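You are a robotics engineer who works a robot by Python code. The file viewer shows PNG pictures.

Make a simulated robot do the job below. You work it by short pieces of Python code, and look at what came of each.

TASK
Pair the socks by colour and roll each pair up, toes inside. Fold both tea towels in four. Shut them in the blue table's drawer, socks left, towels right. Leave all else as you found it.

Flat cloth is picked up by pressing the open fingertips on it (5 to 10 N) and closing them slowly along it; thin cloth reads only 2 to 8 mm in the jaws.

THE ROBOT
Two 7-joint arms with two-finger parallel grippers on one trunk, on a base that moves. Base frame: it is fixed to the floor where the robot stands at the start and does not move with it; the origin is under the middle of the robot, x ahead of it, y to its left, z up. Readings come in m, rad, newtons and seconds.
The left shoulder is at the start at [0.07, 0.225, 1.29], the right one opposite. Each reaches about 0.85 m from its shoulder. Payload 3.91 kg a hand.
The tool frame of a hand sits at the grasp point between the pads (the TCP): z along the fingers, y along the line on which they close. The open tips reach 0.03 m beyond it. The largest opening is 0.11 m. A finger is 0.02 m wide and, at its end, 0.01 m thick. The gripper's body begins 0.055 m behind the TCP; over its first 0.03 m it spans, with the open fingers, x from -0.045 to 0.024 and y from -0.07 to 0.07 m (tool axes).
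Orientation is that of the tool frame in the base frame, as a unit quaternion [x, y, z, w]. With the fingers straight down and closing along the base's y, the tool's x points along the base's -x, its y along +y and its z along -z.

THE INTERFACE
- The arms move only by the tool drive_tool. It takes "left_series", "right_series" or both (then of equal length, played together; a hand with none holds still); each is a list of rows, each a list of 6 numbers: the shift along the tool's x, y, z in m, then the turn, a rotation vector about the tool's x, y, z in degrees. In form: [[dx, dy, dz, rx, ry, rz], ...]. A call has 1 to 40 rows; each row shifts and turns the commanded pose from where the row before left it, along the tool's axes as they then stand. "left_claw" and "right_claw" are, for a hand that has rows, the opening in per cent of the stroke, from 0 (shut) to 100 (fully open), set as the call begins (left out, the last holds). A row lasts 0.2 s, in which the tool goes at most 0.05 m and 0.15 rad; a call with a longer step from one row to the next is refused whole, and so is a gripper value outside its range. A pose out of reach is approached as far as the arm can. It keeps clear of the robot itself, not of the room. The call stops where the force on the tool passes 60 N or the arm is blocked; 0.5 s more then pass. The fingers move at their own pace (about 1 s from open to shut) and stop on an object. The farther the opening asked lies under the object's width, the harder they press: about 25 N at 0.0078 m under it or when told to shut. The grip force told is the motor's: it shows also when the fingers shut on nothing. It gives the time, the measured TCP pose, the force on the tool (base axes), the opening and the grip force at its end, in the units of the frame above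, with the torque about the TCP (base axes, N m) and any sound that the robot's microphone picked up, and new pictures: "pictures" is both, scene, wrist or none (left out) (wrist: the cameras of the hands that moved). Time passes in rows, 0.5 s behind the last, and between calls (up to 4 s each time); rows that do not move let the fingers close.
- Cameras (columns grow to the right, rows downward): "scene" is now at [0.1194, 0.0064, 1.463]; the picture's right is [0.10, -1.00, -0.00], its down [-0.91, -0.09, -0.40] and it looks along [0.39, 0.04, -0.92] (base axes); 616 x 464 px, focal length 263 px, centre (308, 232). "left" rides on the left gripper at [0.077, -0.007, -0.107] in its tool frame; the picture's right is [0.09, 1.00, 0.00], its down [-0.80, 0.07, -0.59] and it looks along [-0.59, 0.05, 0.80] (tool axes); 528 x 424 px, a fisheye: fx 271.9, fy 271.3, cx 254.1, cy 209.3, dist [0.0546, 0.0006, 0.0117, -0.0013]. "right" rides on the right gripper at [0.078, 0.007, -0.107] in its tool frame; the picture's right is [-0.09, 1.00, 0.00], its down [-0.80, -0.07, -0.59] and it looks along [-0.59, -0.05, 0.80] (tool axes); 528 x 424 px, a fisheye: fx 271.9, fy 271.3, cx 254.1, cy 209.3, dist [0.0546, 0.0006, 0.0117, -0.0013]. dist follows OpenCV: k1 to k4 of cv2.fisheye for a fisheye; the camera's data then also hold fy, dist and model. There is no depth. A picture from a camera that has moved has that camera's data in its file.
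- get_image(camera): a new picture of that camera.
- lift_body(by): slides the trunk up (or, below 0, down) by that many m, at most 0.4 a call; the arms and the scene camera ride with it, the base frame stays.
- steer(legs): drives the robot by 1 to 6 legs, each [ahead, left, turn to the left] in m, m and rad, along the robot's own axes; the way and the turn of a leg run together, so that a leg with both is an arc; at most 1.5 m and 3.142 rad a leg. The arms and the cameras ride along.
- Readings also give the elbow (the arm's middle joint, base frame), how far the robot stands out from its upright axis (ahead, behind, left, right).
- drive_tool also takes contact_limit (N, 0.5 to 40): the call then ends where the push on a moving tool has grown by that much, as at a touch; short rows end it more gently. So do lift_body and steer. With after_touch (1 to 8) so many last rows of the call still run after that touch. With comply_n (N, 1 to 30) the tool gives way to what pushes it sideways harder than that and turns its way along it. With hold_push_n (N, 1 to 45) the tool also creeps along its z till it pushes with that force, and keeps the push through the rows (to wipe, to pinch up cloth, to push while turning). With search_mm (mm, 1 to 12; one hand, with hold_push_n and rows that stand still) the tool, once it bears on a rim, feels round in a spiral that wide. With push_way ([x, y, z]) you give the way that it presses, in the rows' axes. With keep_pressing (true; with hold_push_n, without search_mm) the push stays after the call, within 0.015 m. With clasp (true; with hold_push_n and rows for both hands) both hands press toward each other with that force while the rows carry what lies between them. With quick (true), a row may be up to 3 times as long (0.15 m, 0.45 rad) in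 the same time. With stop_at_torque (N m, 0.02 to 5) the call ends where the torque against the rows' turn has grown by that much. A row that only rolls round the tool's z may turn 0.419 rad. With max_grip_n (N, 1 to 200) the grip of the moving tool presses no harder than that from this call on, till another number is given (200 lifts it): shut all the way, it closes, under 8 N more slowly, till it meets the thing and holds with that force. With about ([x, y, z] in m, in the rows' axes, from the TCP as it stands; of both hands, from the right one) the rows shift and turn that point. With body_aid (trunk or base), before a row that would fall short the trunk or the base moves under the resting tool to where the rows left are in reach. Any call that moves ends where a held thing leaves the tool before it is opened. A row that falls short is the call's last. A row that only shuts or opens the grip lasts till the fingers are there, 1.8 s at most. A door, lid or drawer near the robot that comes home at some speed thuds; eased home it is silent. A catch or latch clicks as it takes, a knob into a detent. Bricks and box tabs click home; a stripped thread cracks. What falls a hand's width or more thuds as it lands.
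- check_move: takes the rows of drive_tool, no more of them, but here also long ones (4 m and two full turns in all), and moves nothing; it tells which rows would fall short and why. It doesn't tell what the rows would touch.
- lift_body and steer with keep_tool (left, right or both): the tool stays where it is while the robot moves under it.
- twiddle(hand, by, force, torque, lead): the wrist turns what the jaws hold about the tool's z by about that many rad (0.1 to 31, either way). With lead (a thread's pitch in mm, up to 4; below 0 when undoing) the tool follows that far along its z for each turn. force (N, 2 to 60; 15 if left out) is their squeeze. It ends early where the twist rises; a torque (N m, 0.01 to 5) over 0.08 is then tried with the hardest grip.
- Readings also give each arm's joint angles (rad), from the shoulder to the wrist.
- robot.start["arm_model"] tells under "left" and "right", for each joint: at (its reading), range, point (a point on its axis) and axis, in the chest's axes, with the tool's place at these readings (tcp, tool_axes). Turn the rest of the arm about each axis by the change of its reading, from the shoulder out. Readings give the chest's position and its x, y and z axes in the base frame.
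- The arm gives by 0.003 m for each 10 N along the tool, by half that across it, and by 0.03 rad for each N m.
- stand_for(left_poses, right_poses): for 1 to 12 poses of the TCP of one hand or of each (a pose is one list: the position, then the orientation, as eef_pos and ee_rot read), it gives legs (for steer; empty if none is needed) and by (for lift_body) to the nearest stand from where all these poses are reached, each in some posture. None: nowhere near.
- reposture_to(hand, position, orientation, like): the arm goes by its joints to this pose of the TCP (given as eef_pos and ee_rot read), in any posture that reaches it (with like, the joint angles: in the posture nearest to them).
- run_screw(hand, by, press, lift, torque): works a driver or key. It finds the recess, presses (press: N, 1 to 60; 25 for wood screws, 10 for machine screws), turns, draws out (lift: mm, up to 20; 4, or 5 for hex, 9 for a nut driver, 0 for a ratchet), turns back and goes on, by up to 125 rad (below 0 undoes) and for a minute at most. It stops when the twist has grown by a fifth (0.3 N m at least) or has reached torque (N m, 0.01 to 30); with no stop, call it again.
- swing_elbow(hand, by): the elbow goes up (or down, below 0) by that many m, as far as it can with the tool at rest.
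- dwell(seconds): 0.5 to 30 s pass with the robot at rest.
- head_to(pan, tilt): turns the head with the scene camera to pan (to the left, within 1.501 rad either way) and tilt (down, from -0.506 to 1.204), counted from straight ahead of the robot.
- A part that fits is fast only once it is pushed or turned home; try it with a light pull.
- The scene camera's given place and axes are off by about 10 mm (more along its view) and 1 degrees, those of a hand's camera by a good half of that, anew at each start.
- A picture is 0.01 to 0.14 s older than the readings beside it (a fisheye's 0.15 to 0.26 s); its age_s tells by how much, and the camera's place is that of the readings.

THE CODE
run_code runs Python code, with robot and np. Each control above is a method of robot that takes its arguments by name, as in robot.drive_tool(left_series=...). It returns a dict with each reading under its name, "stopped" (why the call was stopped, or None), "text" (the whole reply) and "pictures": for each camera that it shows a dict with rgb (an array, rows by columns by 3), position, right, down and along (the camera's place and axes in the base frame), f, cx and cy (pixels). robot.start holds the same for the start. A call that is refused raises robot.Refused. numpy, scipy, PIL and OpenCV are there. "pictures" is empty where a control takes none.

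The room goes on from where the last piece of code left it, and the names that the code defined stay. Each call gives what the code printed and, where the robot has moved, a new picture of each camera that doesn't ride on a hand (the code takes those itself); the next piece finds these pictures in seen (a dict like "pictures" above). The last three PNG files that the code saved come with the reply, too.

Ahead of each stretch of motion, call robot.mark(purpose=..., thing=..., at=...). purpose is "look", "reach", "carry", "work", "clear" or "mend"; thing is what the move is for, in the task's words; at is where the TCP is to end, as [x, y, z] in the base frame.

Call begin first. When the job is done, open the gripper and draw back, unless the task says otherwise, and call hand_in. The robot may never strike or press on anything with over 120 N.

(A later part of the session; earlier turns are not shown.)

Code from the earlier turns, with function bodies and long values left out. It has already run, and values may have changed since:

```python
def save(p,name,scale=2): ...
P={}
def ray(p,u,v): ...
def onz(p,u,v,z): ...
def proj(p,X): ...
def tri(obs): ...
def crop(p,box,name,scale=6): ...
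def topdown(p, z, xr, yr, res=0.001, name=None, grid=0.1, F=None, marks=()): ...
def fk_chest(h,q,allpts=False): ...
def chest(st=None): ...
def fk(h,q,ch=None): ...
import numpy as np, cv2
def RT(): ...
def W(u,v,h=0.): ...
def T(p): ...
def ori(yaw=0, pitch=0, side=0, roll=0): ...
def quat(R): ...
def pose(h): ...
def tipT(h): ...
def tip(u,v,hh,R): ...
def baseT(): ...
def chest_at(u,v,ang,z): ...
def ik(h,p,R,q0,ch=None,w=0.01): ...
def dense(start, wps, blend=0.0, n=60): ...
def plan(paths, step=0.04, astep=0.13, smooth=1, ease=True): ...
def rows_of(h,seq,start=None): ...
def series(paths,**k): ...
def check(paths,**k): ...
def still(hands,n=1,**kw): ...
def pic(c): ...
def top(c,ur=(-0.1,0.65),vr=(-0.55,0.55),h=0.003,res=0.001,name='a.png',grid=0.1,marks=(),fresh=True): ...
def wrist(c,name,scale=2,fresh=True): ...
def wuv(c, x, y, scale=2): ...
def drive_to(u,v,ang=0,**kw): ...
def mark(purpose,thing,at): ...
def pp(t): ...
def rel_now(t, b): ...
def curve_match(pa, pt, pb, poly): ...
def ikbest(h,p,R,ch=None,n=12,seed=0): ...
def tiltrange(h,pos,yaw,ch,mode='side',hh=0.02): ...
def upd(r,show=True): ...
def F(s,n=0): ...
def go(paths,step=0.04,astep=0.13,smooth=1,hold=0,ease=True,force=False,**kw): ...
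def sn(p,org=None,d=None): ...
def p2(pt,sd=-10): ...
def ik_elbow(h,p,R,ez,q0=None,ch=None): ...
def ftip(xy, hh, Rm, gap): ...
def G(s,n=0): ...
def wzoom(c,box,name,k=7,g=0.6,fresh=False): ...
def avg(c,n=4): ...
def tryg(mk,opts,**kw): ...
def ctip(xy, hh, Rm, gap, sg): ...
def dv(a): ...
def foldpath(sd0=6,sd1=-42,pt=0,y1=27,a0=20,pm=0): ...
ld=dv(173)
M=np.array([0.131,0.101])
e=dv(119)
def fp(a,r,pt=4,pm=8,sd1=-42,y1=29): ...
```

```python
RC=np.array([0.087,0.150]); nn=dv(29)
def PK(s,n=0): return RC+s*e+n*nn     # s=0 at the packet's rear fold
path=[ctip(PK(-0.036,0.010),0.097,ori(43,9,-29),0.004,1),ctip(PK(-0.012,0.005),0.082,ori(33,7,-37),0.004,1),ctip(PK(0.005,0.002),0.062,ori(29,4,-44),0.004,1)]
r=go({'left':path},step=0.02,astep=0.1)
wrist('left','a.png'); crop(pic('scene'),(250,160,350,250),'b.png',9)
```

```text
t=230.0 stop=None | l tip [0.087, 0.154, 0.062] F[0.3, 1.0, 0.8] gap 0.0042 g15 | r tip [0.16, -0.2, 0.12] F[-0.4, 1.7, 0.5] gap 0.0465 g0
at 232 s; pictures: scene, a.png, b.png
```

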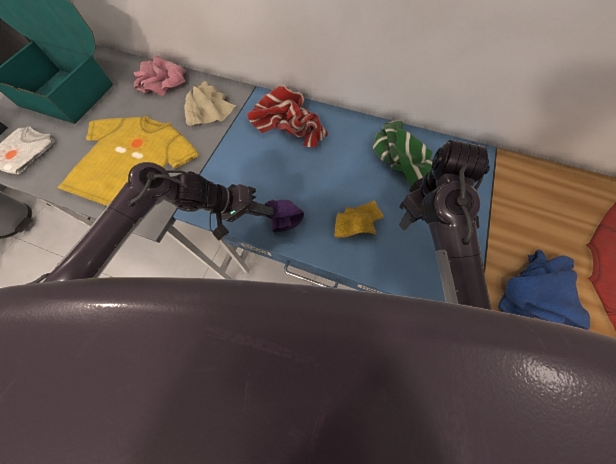

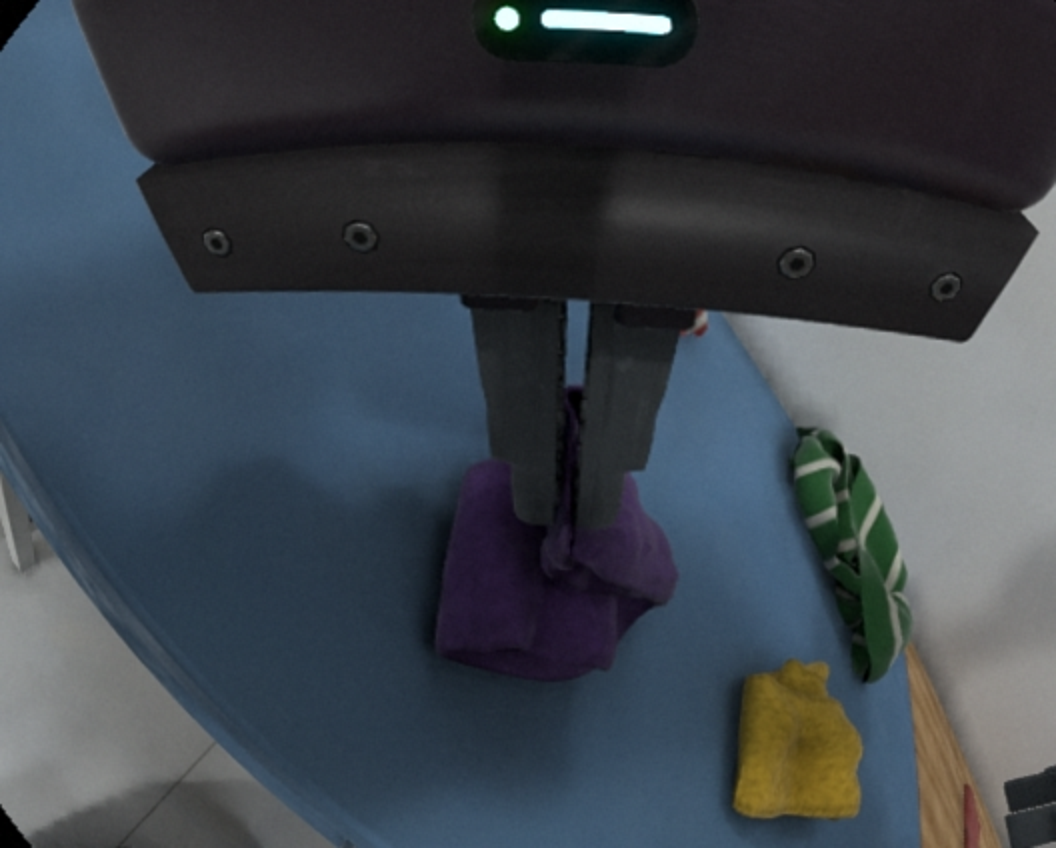

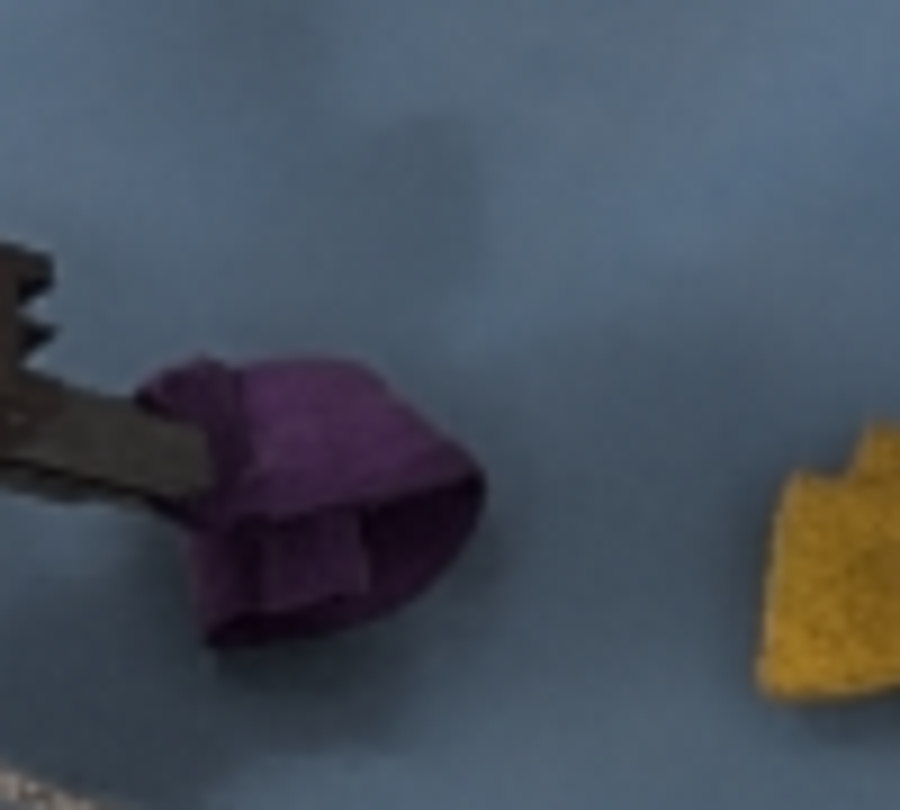

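```python
avg('scene',4); avg('left',3)
top('scene',(0.02,0.22),(0.02,0.24),0.02,0.00025,name='a.png',grid=0.02,fresh=False,marks=[PK(0,0)])
top('left',(0.02,0.22),(0.02,0.24),0.02,0.00025,name='b.png',grid=0.02,fresh=False,marks=[PK(0,0)])
wzoom('left',(380,380,760,720),'c.png',k=5,g=0.5)
print(T(P['left']['position']))
```

```text
[-0.0298  0.192   0.16  ]
at 233 s; pictures: a.png, b.png, c.png
```

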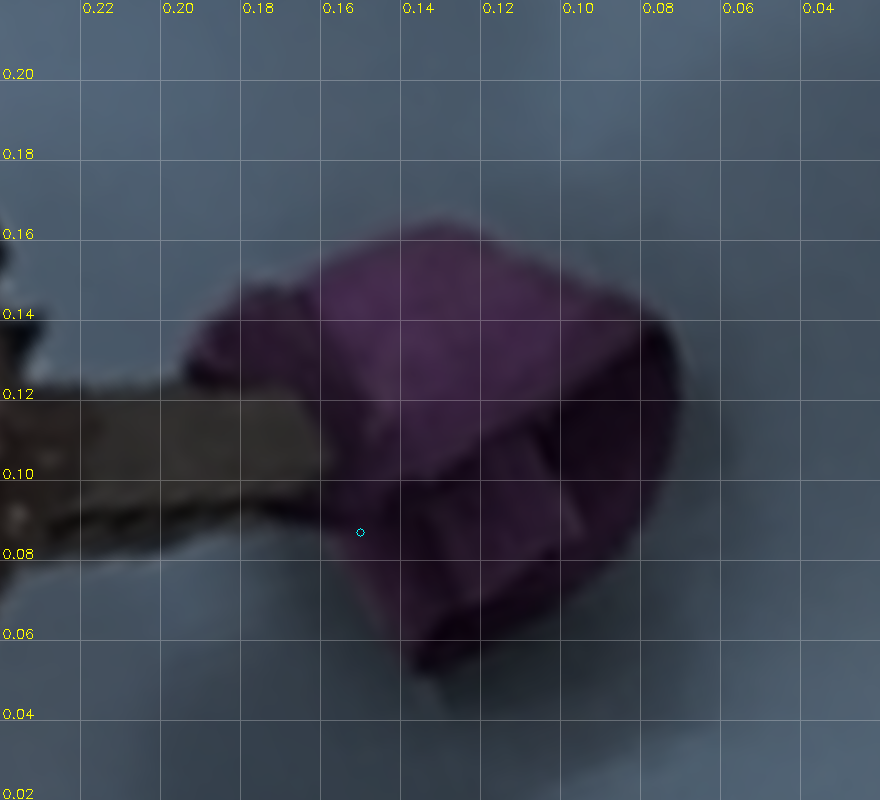

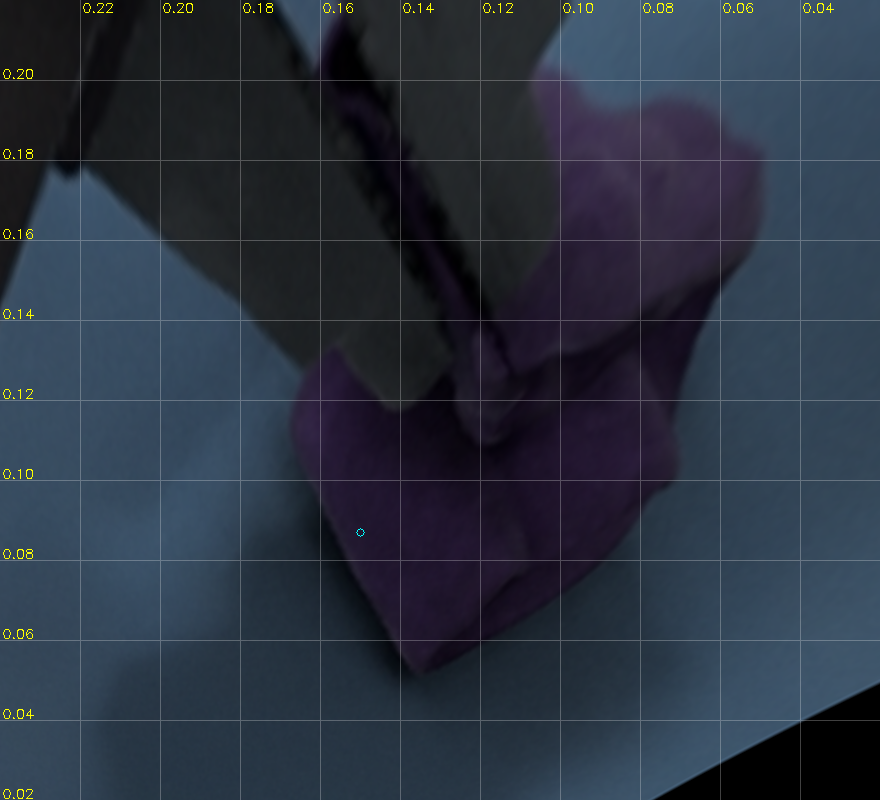

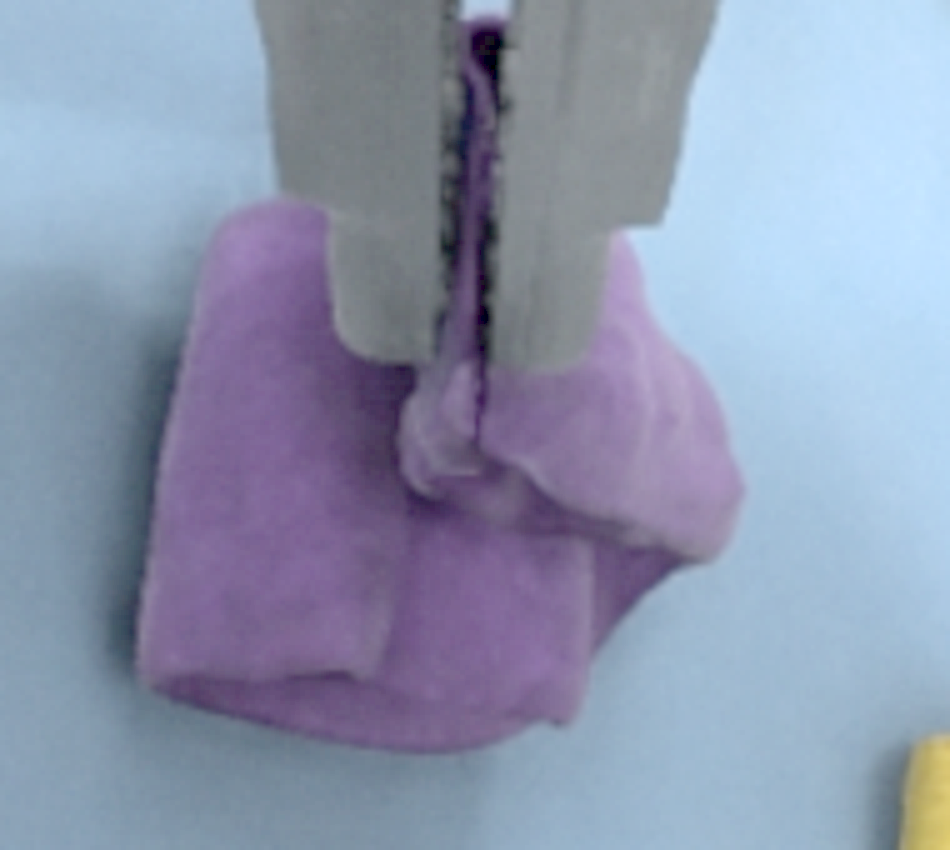

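```python
path=[ctip(PK(0.013,-0.005),0.048,ori(29,4,-46),0.004,1),ctip(PK(0.017,-0.009),0.031,ori(29,4,-48),0.004,1)]
r=go({'left':path},step=0.012,astep=0.1)
avg('scene',3)
wrist('left','a.png'); top('scene',(0.02,0.22),(0.02,0.24),0.025,0.00025,name='b.png',grid=0.02,fresh=False,marks=[PK(0,0)])
```

```text
t=234.2 stop=None | l tip [0.072, 0.16, 0.033] F[0.9, 1.3, 0.0] gap 0.0042 g15 | r tip [0.16, -0.2, 0.12] F[-0.5, 1.7, 0.5] gap 0.0465 g0
at 234 s; pictures: scene, a.png, b.png
```

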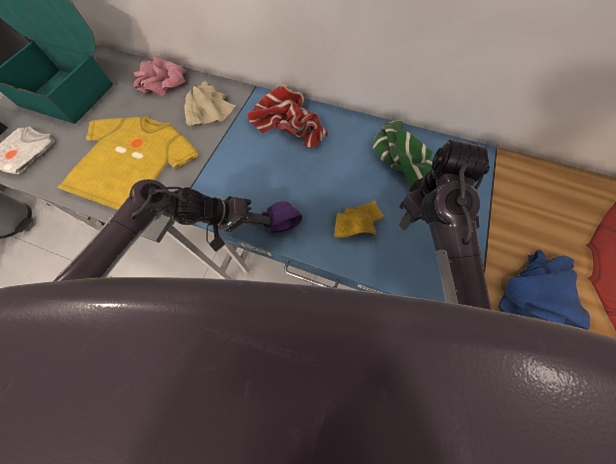

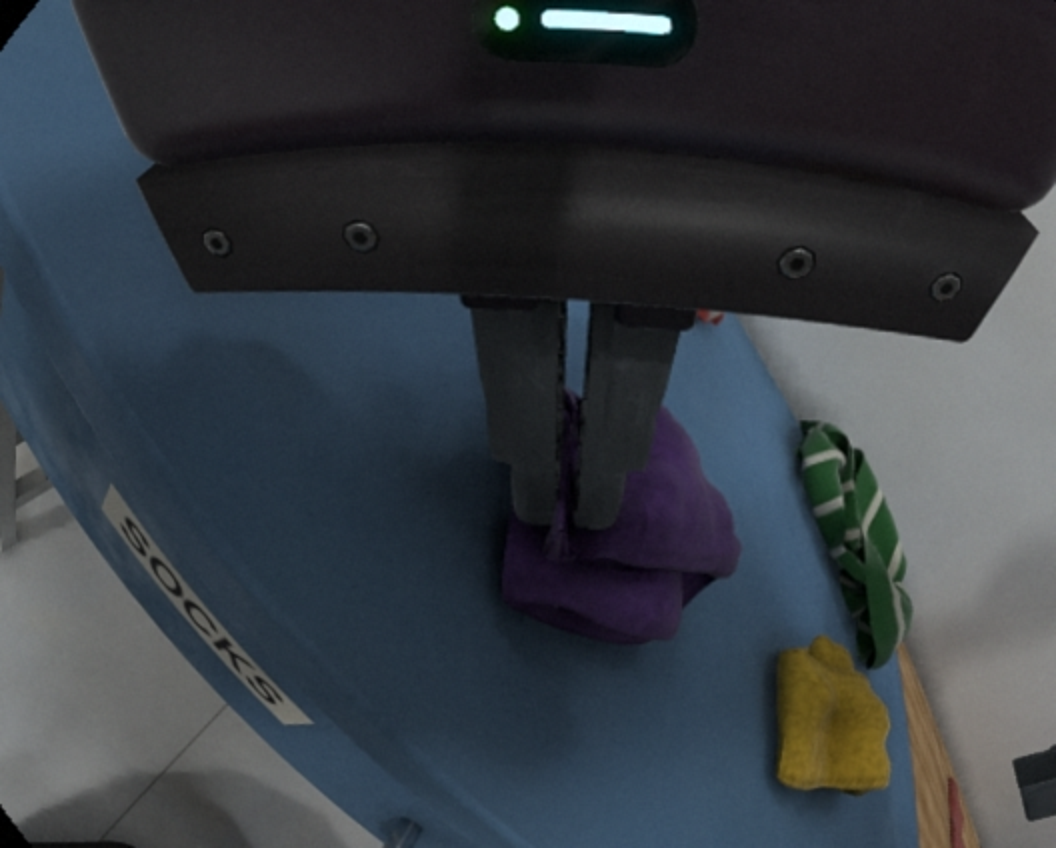

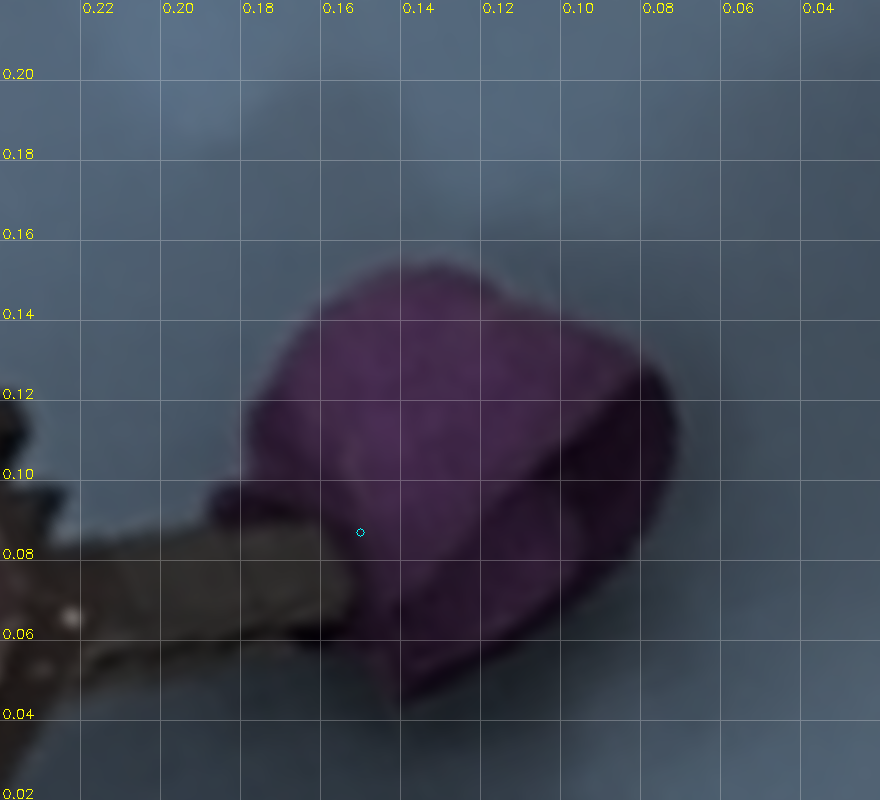

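```python
p0,R0=pose('left')
ew=W(e[0],e[1])-W(0,0); up=np.array([0,0,1.])
mark('clear','purple socks',p0+ew*0.05+up*0.03)
r=still(['left'],2,left_claw=18)
r=go({'left':[(p0+ew*0.018+up*0.001,R0),(p0+ew*0.04+up*0.006,R0),(p0+ew*0.05+up*0.035,ori(29,4,-36))]},step=0.012,astep=0.1)
avg('scene',3); avg('left',3)
wzoom('left',(380,380,860,760),'a.png',k=5,g=0.5); top('scene',(0.02,0.22),(0.02,0.24),0.025,0.00025,name='b.png',grid=0.02,fresh=False,marks=[PK(0,0)])
```

```text
t=235.3 stop=None | l tip [0.071, 0.16, 0.033] F[0.7, 1.1, 0.0] gap 0.0200 g0 | r tip [0.16, -0.2, 0.12] F[-0.5, 1.6, 0.6] gap 0.0465 g0
    {'left_mean force': [0.17, 1.39, 0.08], 'right_mean force': [-1.05, 1.38, 0.5]}
t=237.8 stop=None | l tip [0.047, 0.208, 0.063] F[-0.1, 0.8, -0.3] gap 0.0200 g0 | r tip [0.16, -0.2, 0.12] F[-0.4, 1.7, 0.5] gap 0.0465 g0
at 238 s; pictures: scene, a.png, b.png
```

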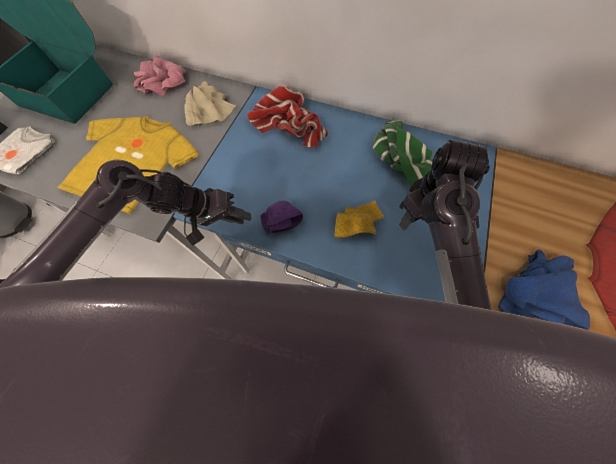

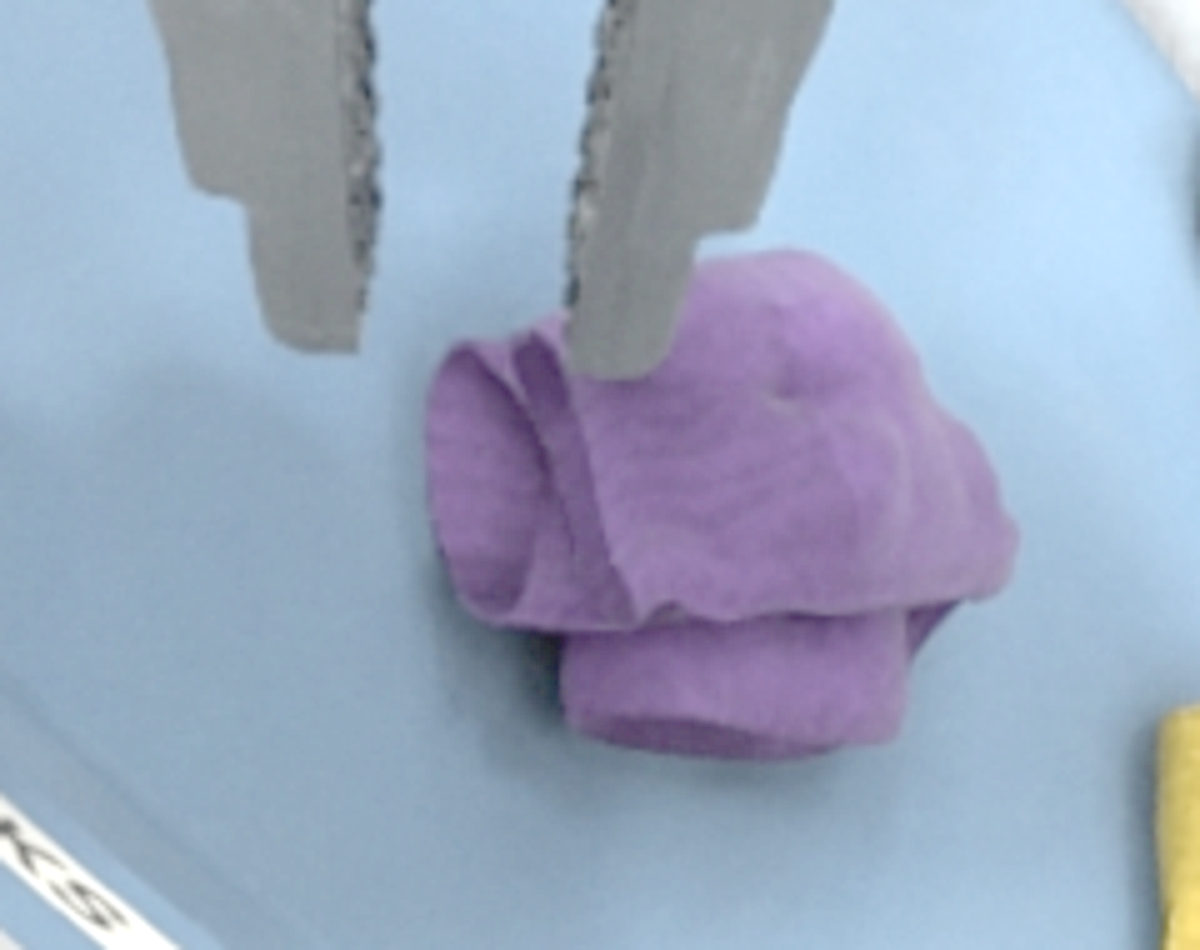

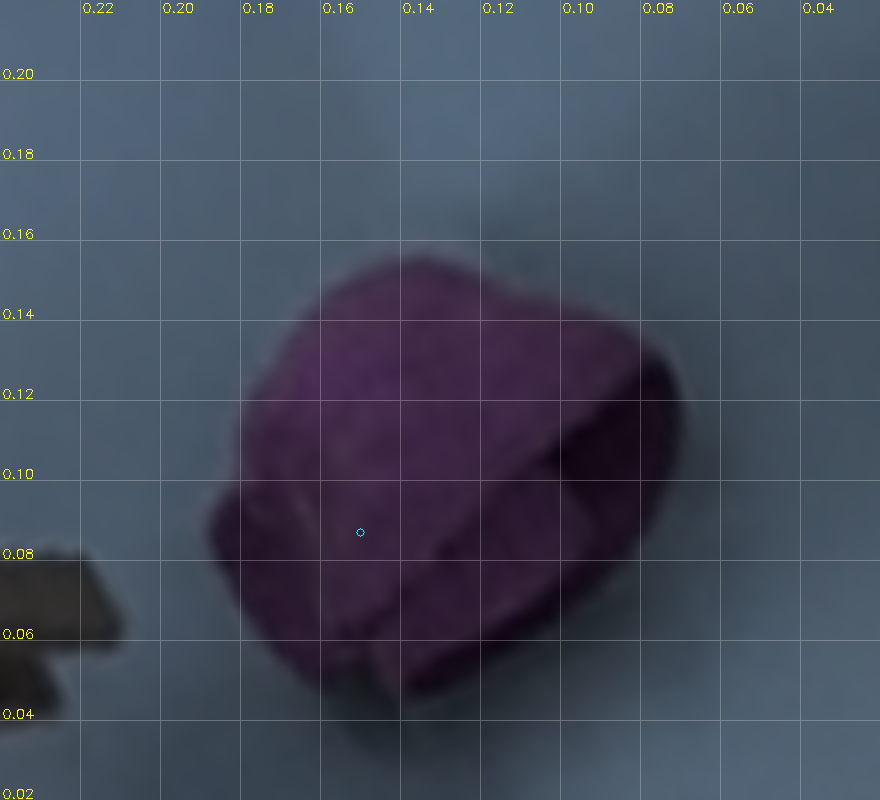

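```python
C=np.array([0.101,0.130]); ax=dv(132)
R_=ori(42,4,0)
mark('reach','purple socks (roll)',tip(C[0],C[1],0.016,R_)[0])
r,o=tryg(lambda pt:{'left':[tip(0.062,0.19,0.10,ori(33,pt,-22)),tip(C[0],C[1],0.078,ori(42,pt,0))]},[3,5,8],left_claw=92,step=0.035)
avg('scene',3); avg('left',3)
wrist('left','a.png',fresh=False); top('left',(0.02,0.22),(0.02,0.24),0.03,0.00025,name='b.png',grid=0.02,fresh=False,marks=[C,C+ax*.05,C-ax*.05])
print(T(P['left']['position']))
```

```text
option 3
t=239.7 stop=None | l tip [0.101, 0.129, 0.079] F[-0.5, 2.3, -2.4] gap 0.1014 g0 | r tip [0.16, -0.201, 0.12] F[0.6, 1.0, 0.4] gap 0.0465 g0
[0.0441 0.067  0.2119]
at 240 s; pictures: scene, a.png, b.png
```

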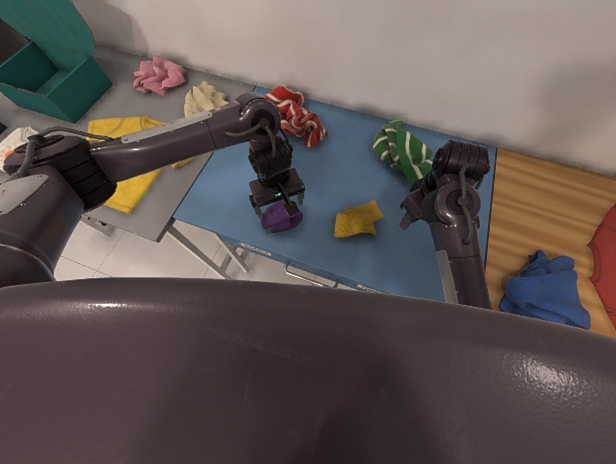

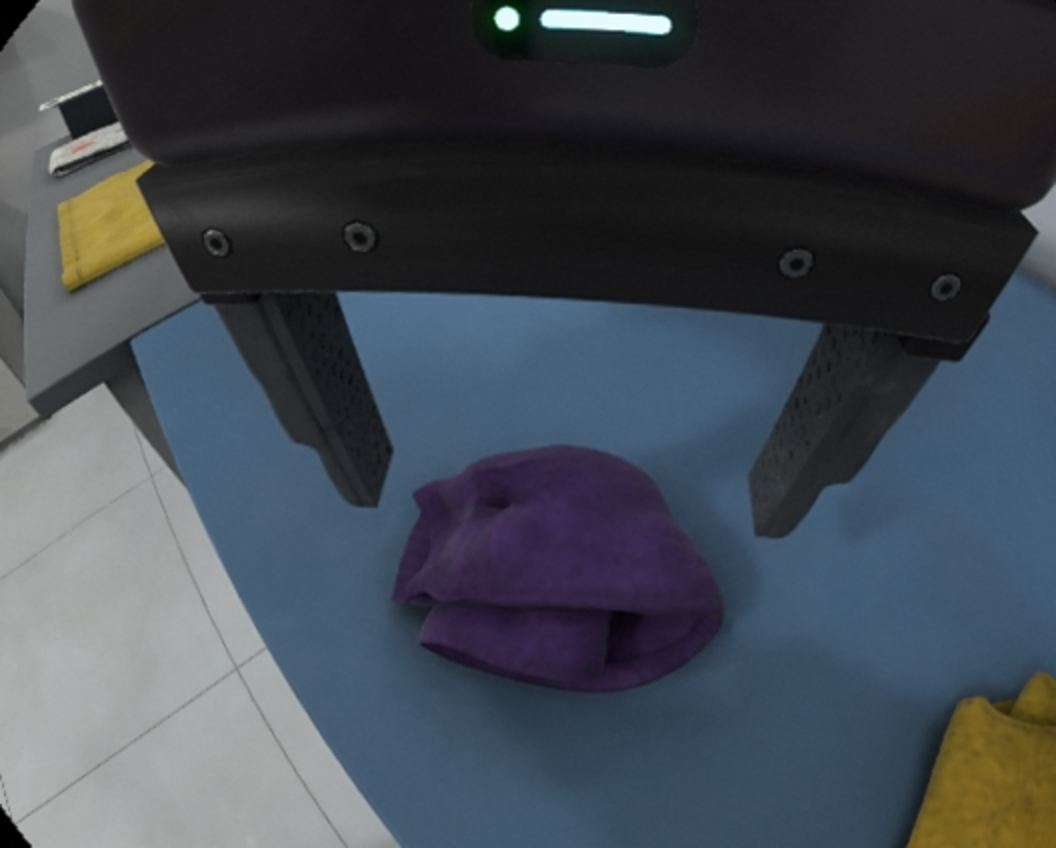

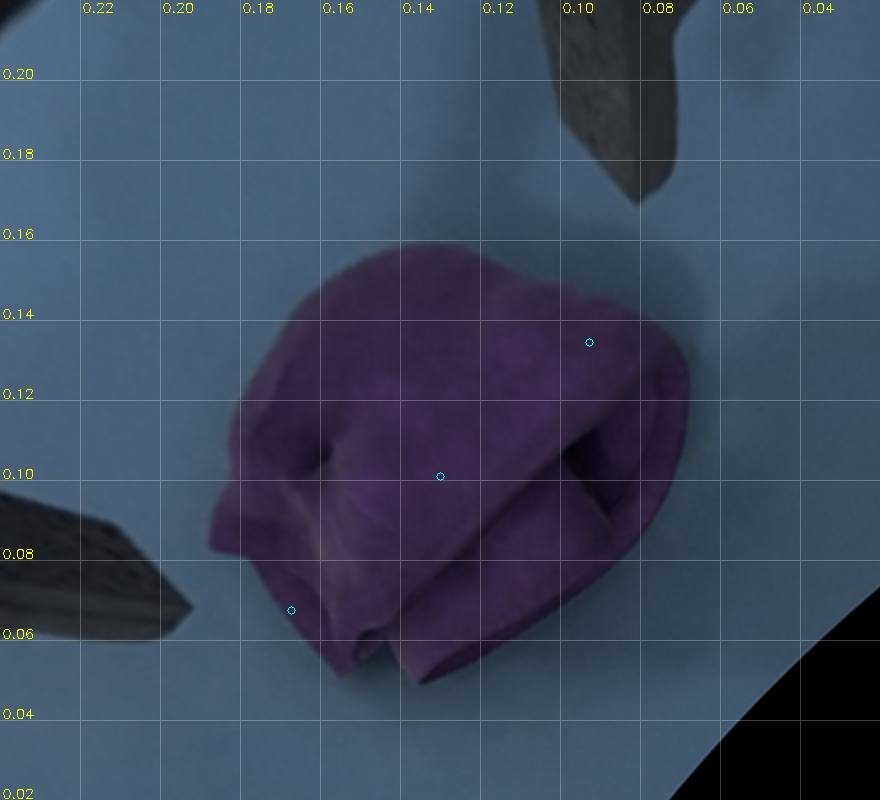

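```python
C=np.array([0.102,0.131]); ax=dv(132)
R_=ori(42,3,-2)
r=go({'left':[ctip(C+ax*0.038,0.05,R_,0.096,1),ctip(C+ax*0.036,0.014,R_,0.096,1)]},step=0.014,left_claw=87)
wzoom('left',(300,330,860,740),'a.png',k=4,g=0.5,fresh=True)
r=go({'left':[ctip(C+ax*0.035,0.014,ori(42,3,-1),0.06,1)]},step=0.006,left_claw=55,max_grip_n=12)
wzoom('left',(300,330,860,740),'b.png',k=4,g=0.5,fresh=True); crop(pic('scene'),(235,160,335,250),'c.png',9)
```

```text
t=241.4 stop=None | l tip [0.11, 0.122, 0.018] F[0.3, 4.4, 6.0] gap 0.0954 g0 | r tip [0.159, -0.201, 0.119] F[1.0, 2.2, 1.4] gap 0.0465 g0
t=242.6 stop=None | l tip [0.099, 0.134, 0.015] F[-0.2, 3.9, 11.4] gap 0.0749 g1 | r tip [0.16, -0.201, 0.119] F[0.7, 1.8, 1.6] gap 0.0465 g0
at 244 s; pictures: scene, a.png, b.png, c.png
```

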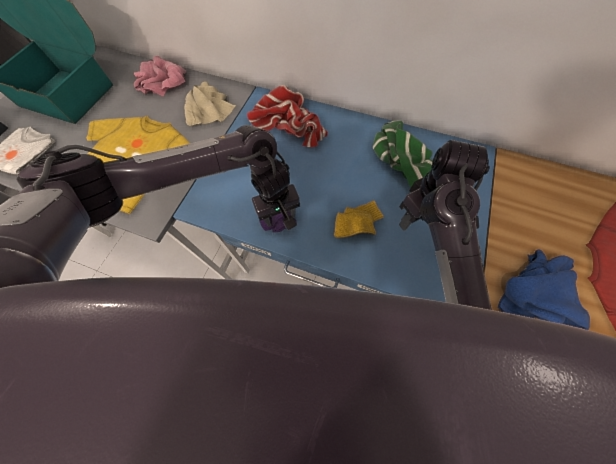

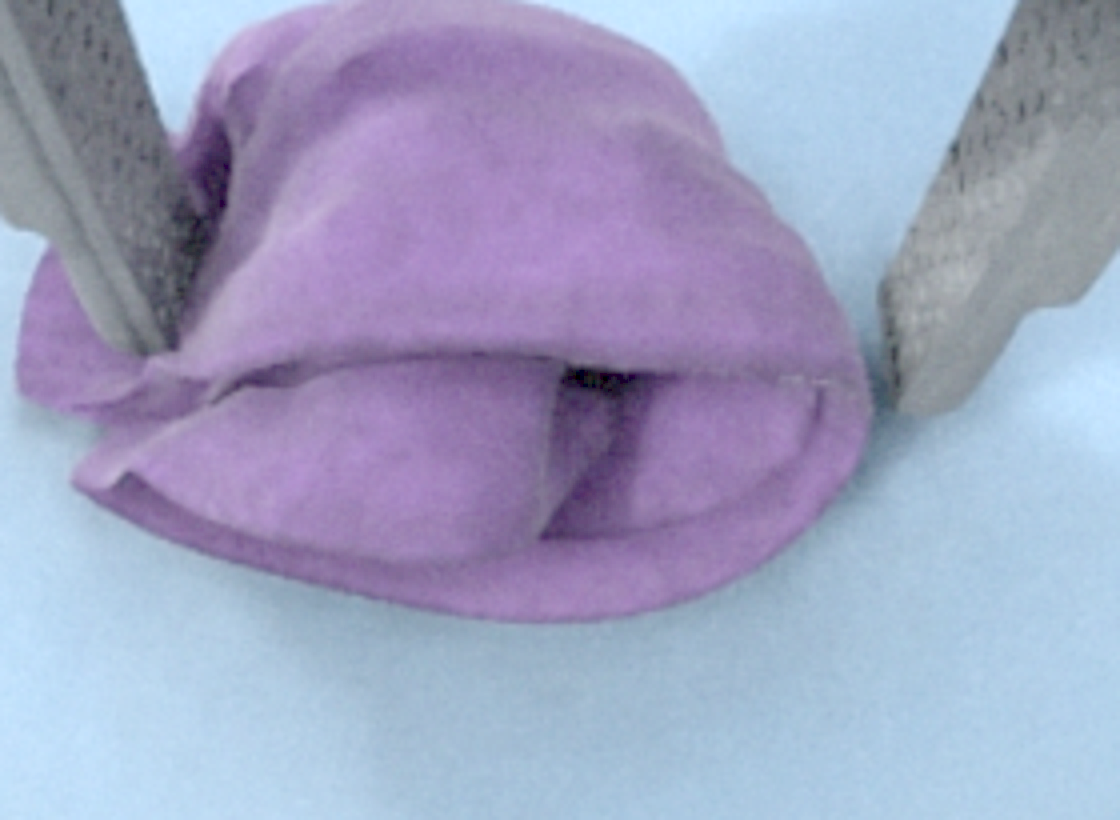

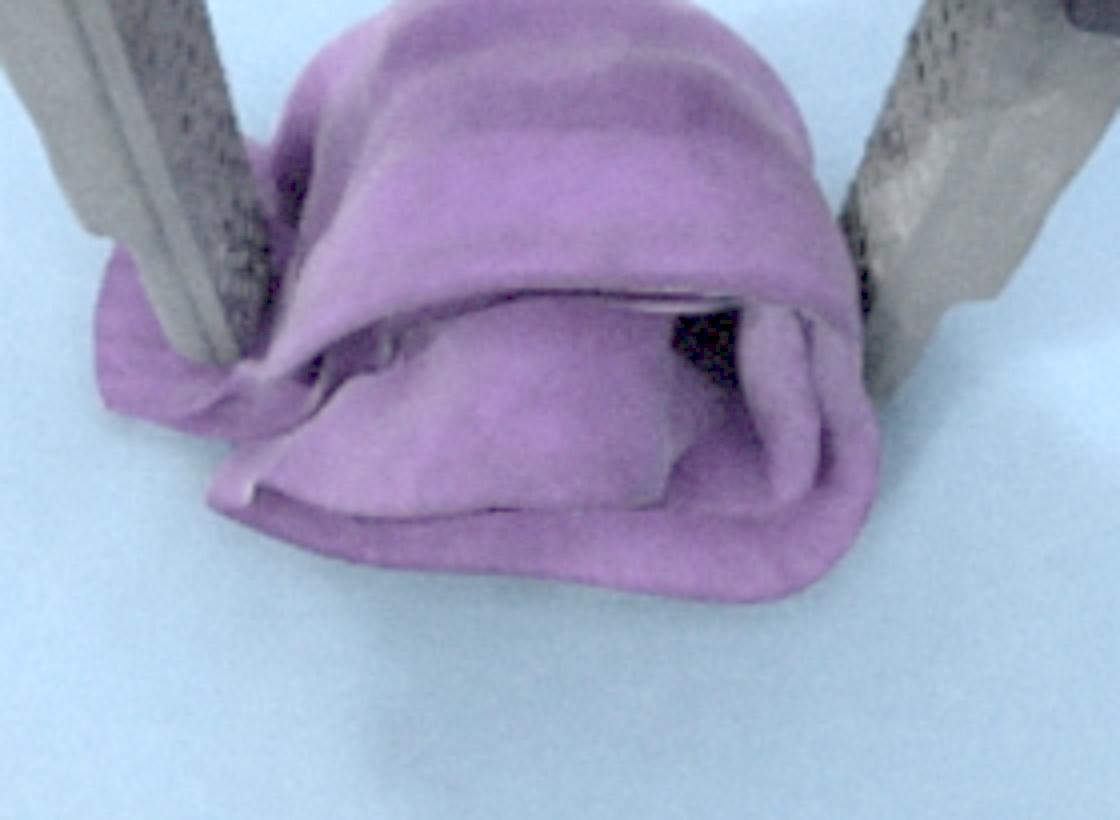

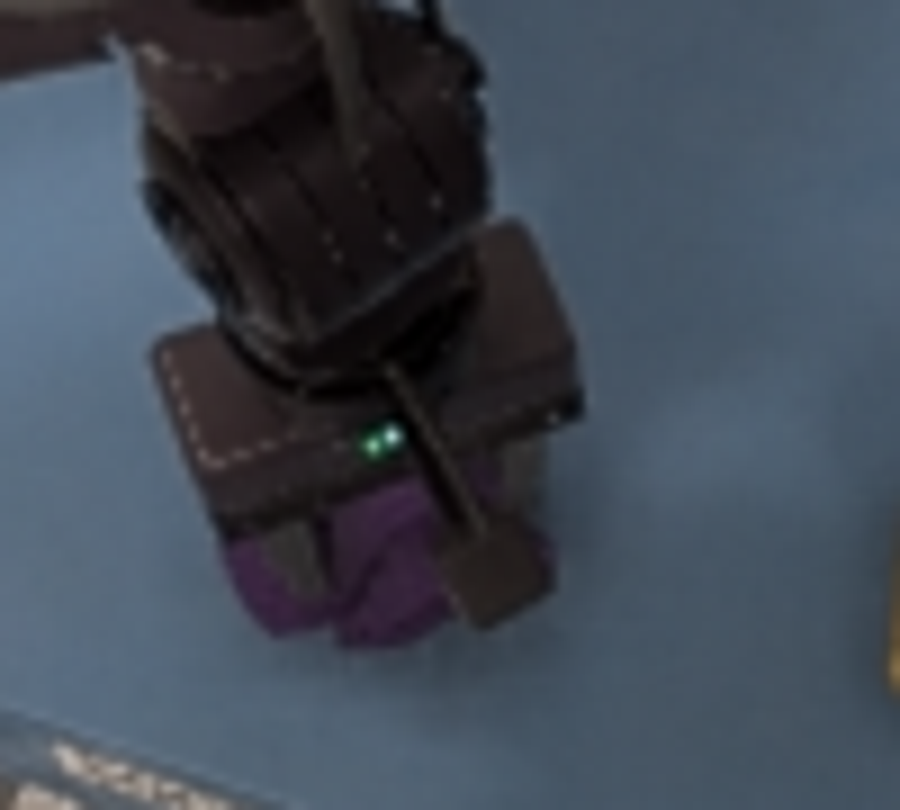

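```python
r=go({'left':[ctip(C+ax*0.034,0.0175,ori(42,3,0),0.05,1),ctip(C+ax*0.032,0.021,ori(42,3,0),0.036,1)]},step=0.004,left_claw=30,max_grip_n=12,hold=2)
wzoom('left',(300,280,860,740),'a.png',k=4,g=0.5,fresh=True); crop(pic('scene'),(235,160,335,250),'b.png',9)
```

```text
t=246.3 stop=None | l tip [0.092, 0.142, 0.017] F[0.4, 2.3, -0.3] gap 0.0322 g0 | r tip [0.16, -0.201, 0.12] F[0.5, 1.9, 1.9] gap 0.0465 g0
    {'left_mean force': [-0.12, 2.43, -0.16], 'right_mean force': [-0.17, 1.98, 1.9]}
at 246 s; pictures: scene, a.png, b.png
```

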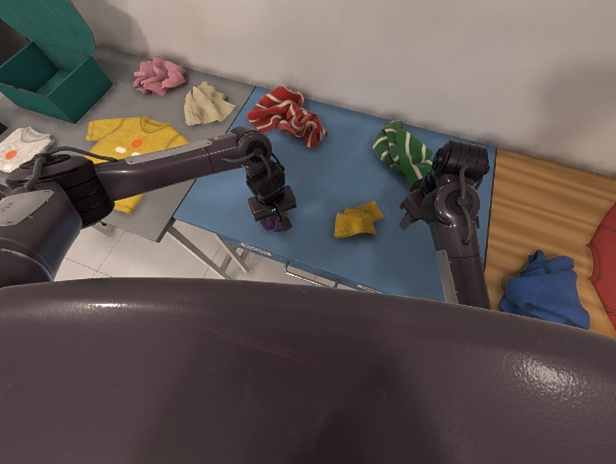

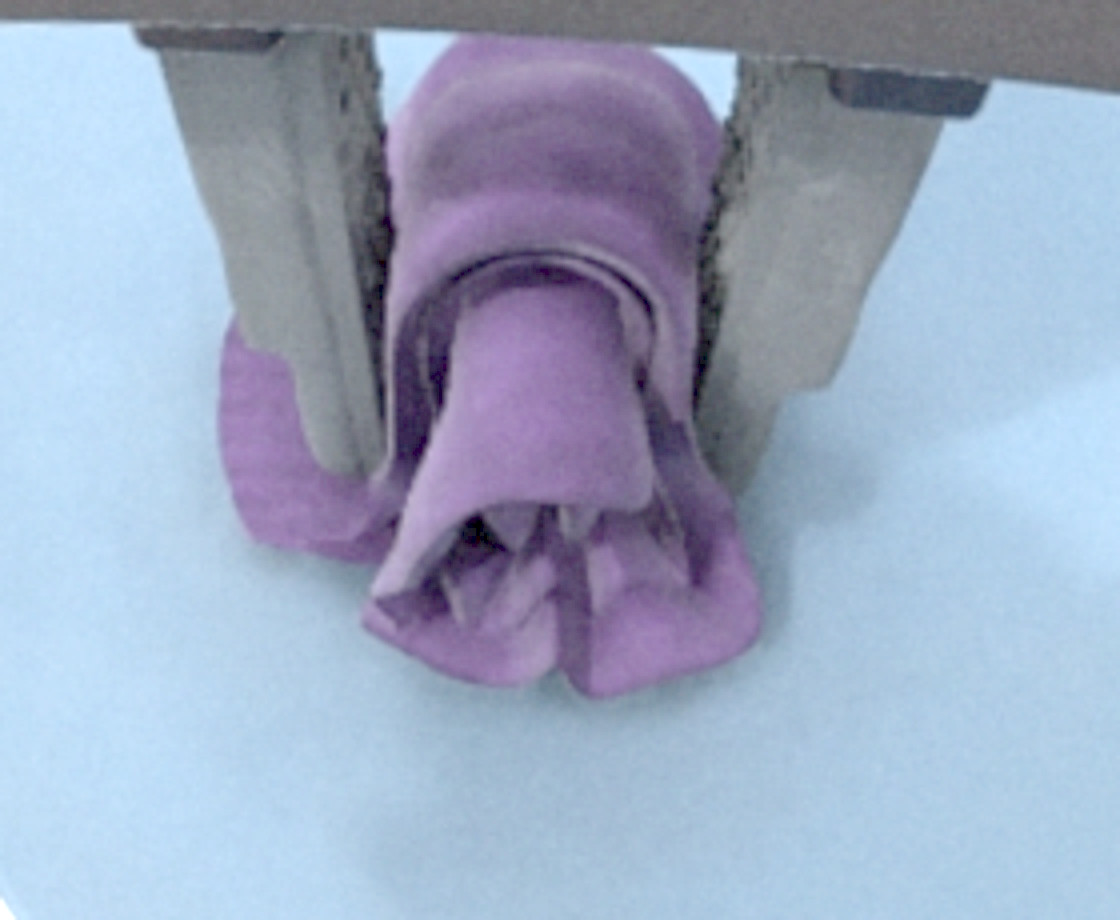

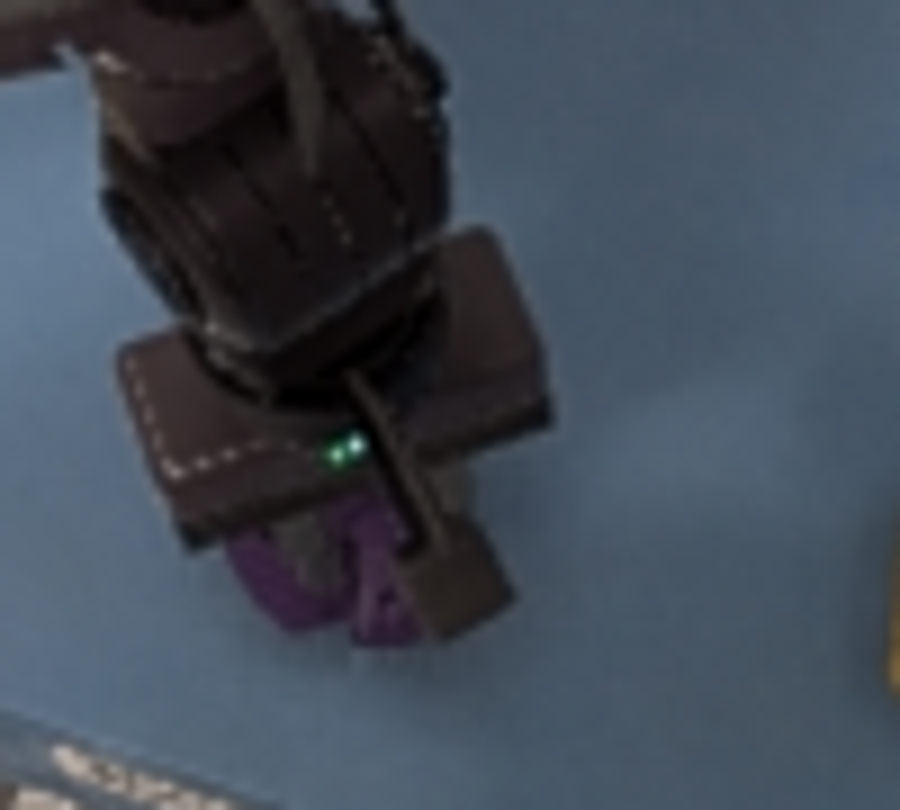

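```python
PARK1=np.array([0.085,0.345])
mark('carry','purple socks (roll) out of the way',W(PARK1[0],PARK1[1],0.05))
p0,R0=pose('left')
r=go({'left':[(p0+up*0.015,R0),(p0+up*0.045,R0)]},step=0.012,left_claw=24)
wzoom('left',(300,280,860,740),'a.png',k=4,g=0.5,fresh=True); crop(pic('scene'),(235,160,335,250),'b.png',9)
```

```text
t=247.7 stop=None | l tip [0.092, 0.141, 0.063] F[-1.3, 3.2, -1.4] gap 0.0263 g1 | r tip [0.16, -0.201, 0.12] F[0.5, 1.9, 1.9] gap 0.0465 g0
at 249 s; pictures: scene, a.png, b.png
```

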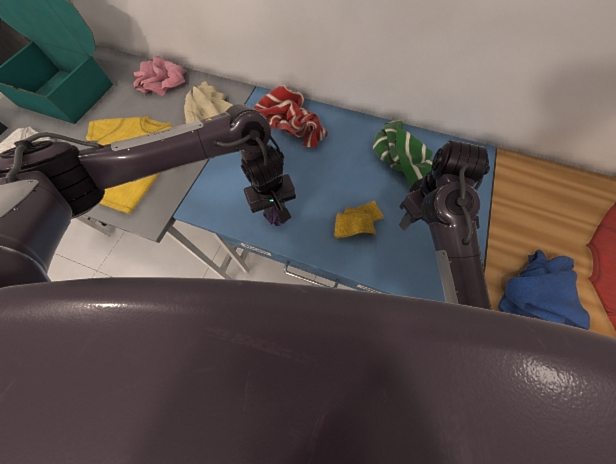

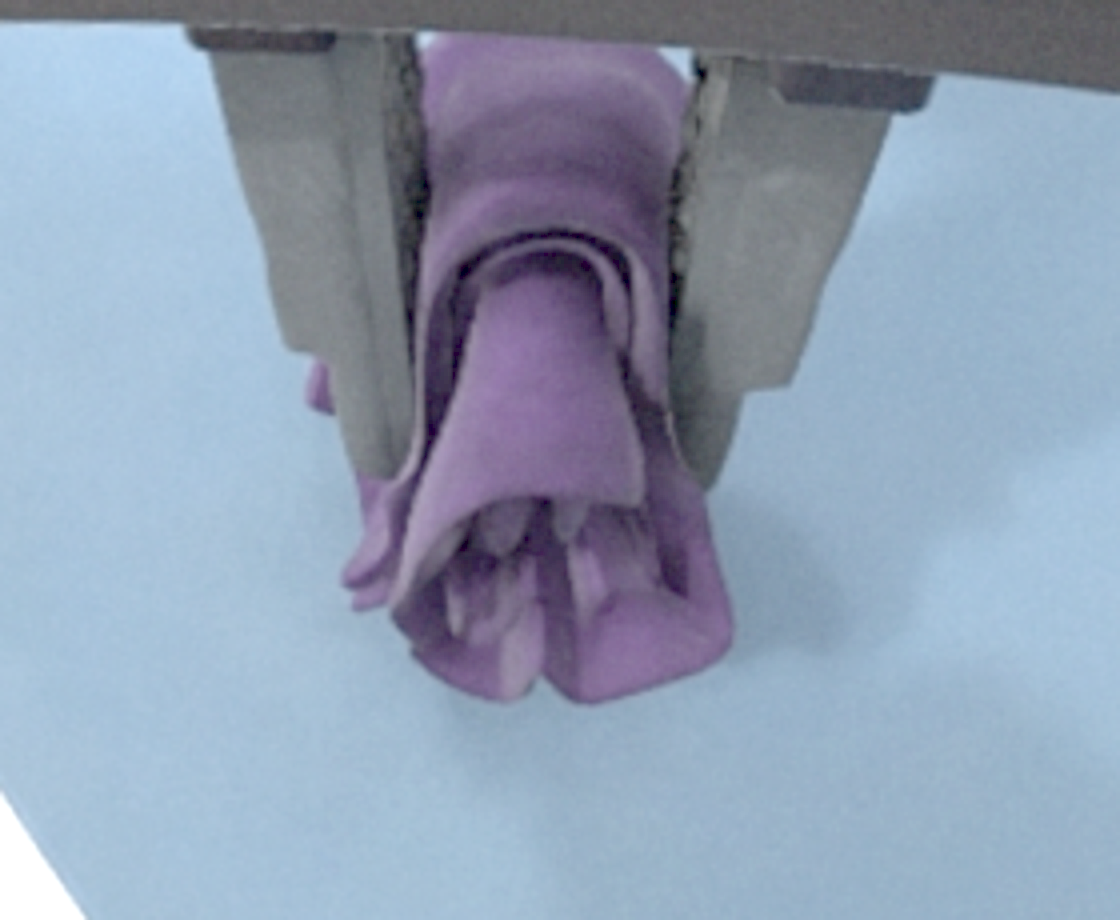

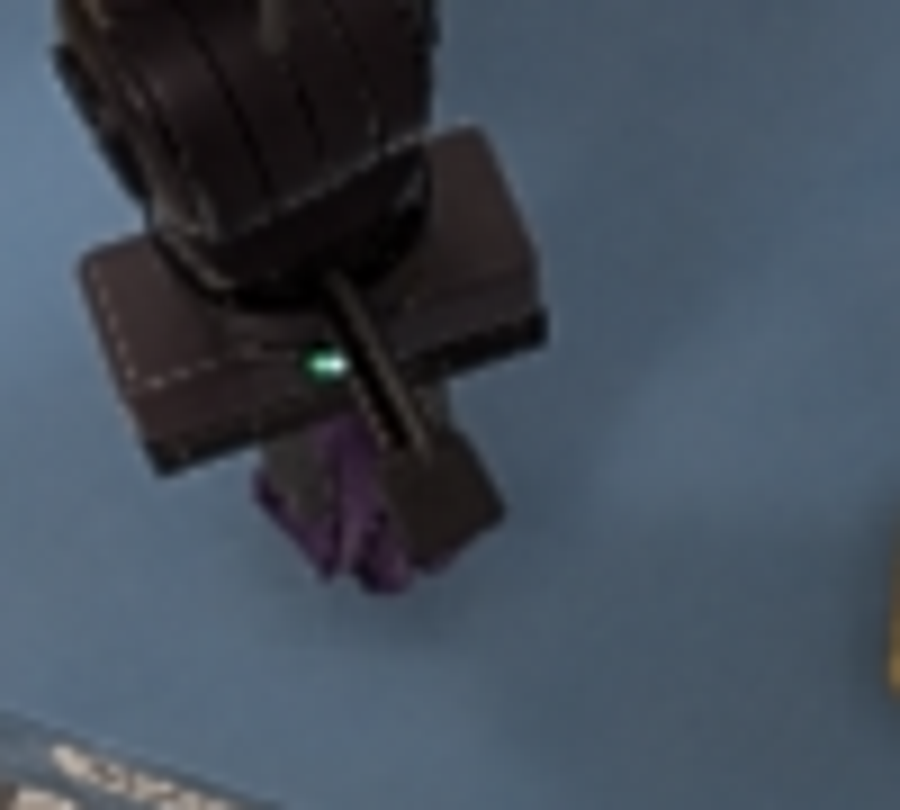

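```python
def mk(o):
    yaw,pt,sd=o; ee=dv(90+yaw); L=np.array([0.10,0.315])
    a=L-ee*0.04; b=L-ee*0.018
    return {'left':[tip(0.10,0.21,0.075,ori((42+yaw)/2,pt,sd*0.5)),tip(a[0],a[1],0.058,ori(yaw,pt,sd)),tip(b[0],b[1],0.041,ori(yaw,pt,sd)),tip(L[0],L[1],0.034,ori(yaw,pt,sd))]}
r,o=tryg(mk,[(10,3,-48),(15,5,-48),(20,5,-45),(25,8,-45)],step=0.025,astep=0.11)
wzoom('left',(300,280,860,740),'a.png',k=4,g=0.5,fresh=True); crop(pic('scene'),(170,150,270,240),'b.png',9)
```

```text
option (10, 3, -48)
t=252.9 stop=None | l tip [0.1, 0.315, 0.033] F[-1.1, -0.3, 1.4] gap 0.0260 g1 | r tip [0.16, -0.2, 0.12] F[-0.3, 2.7, 2.3] gap 0.0465 g0
at 253 s; pictures: scene, a.png, b.png
```

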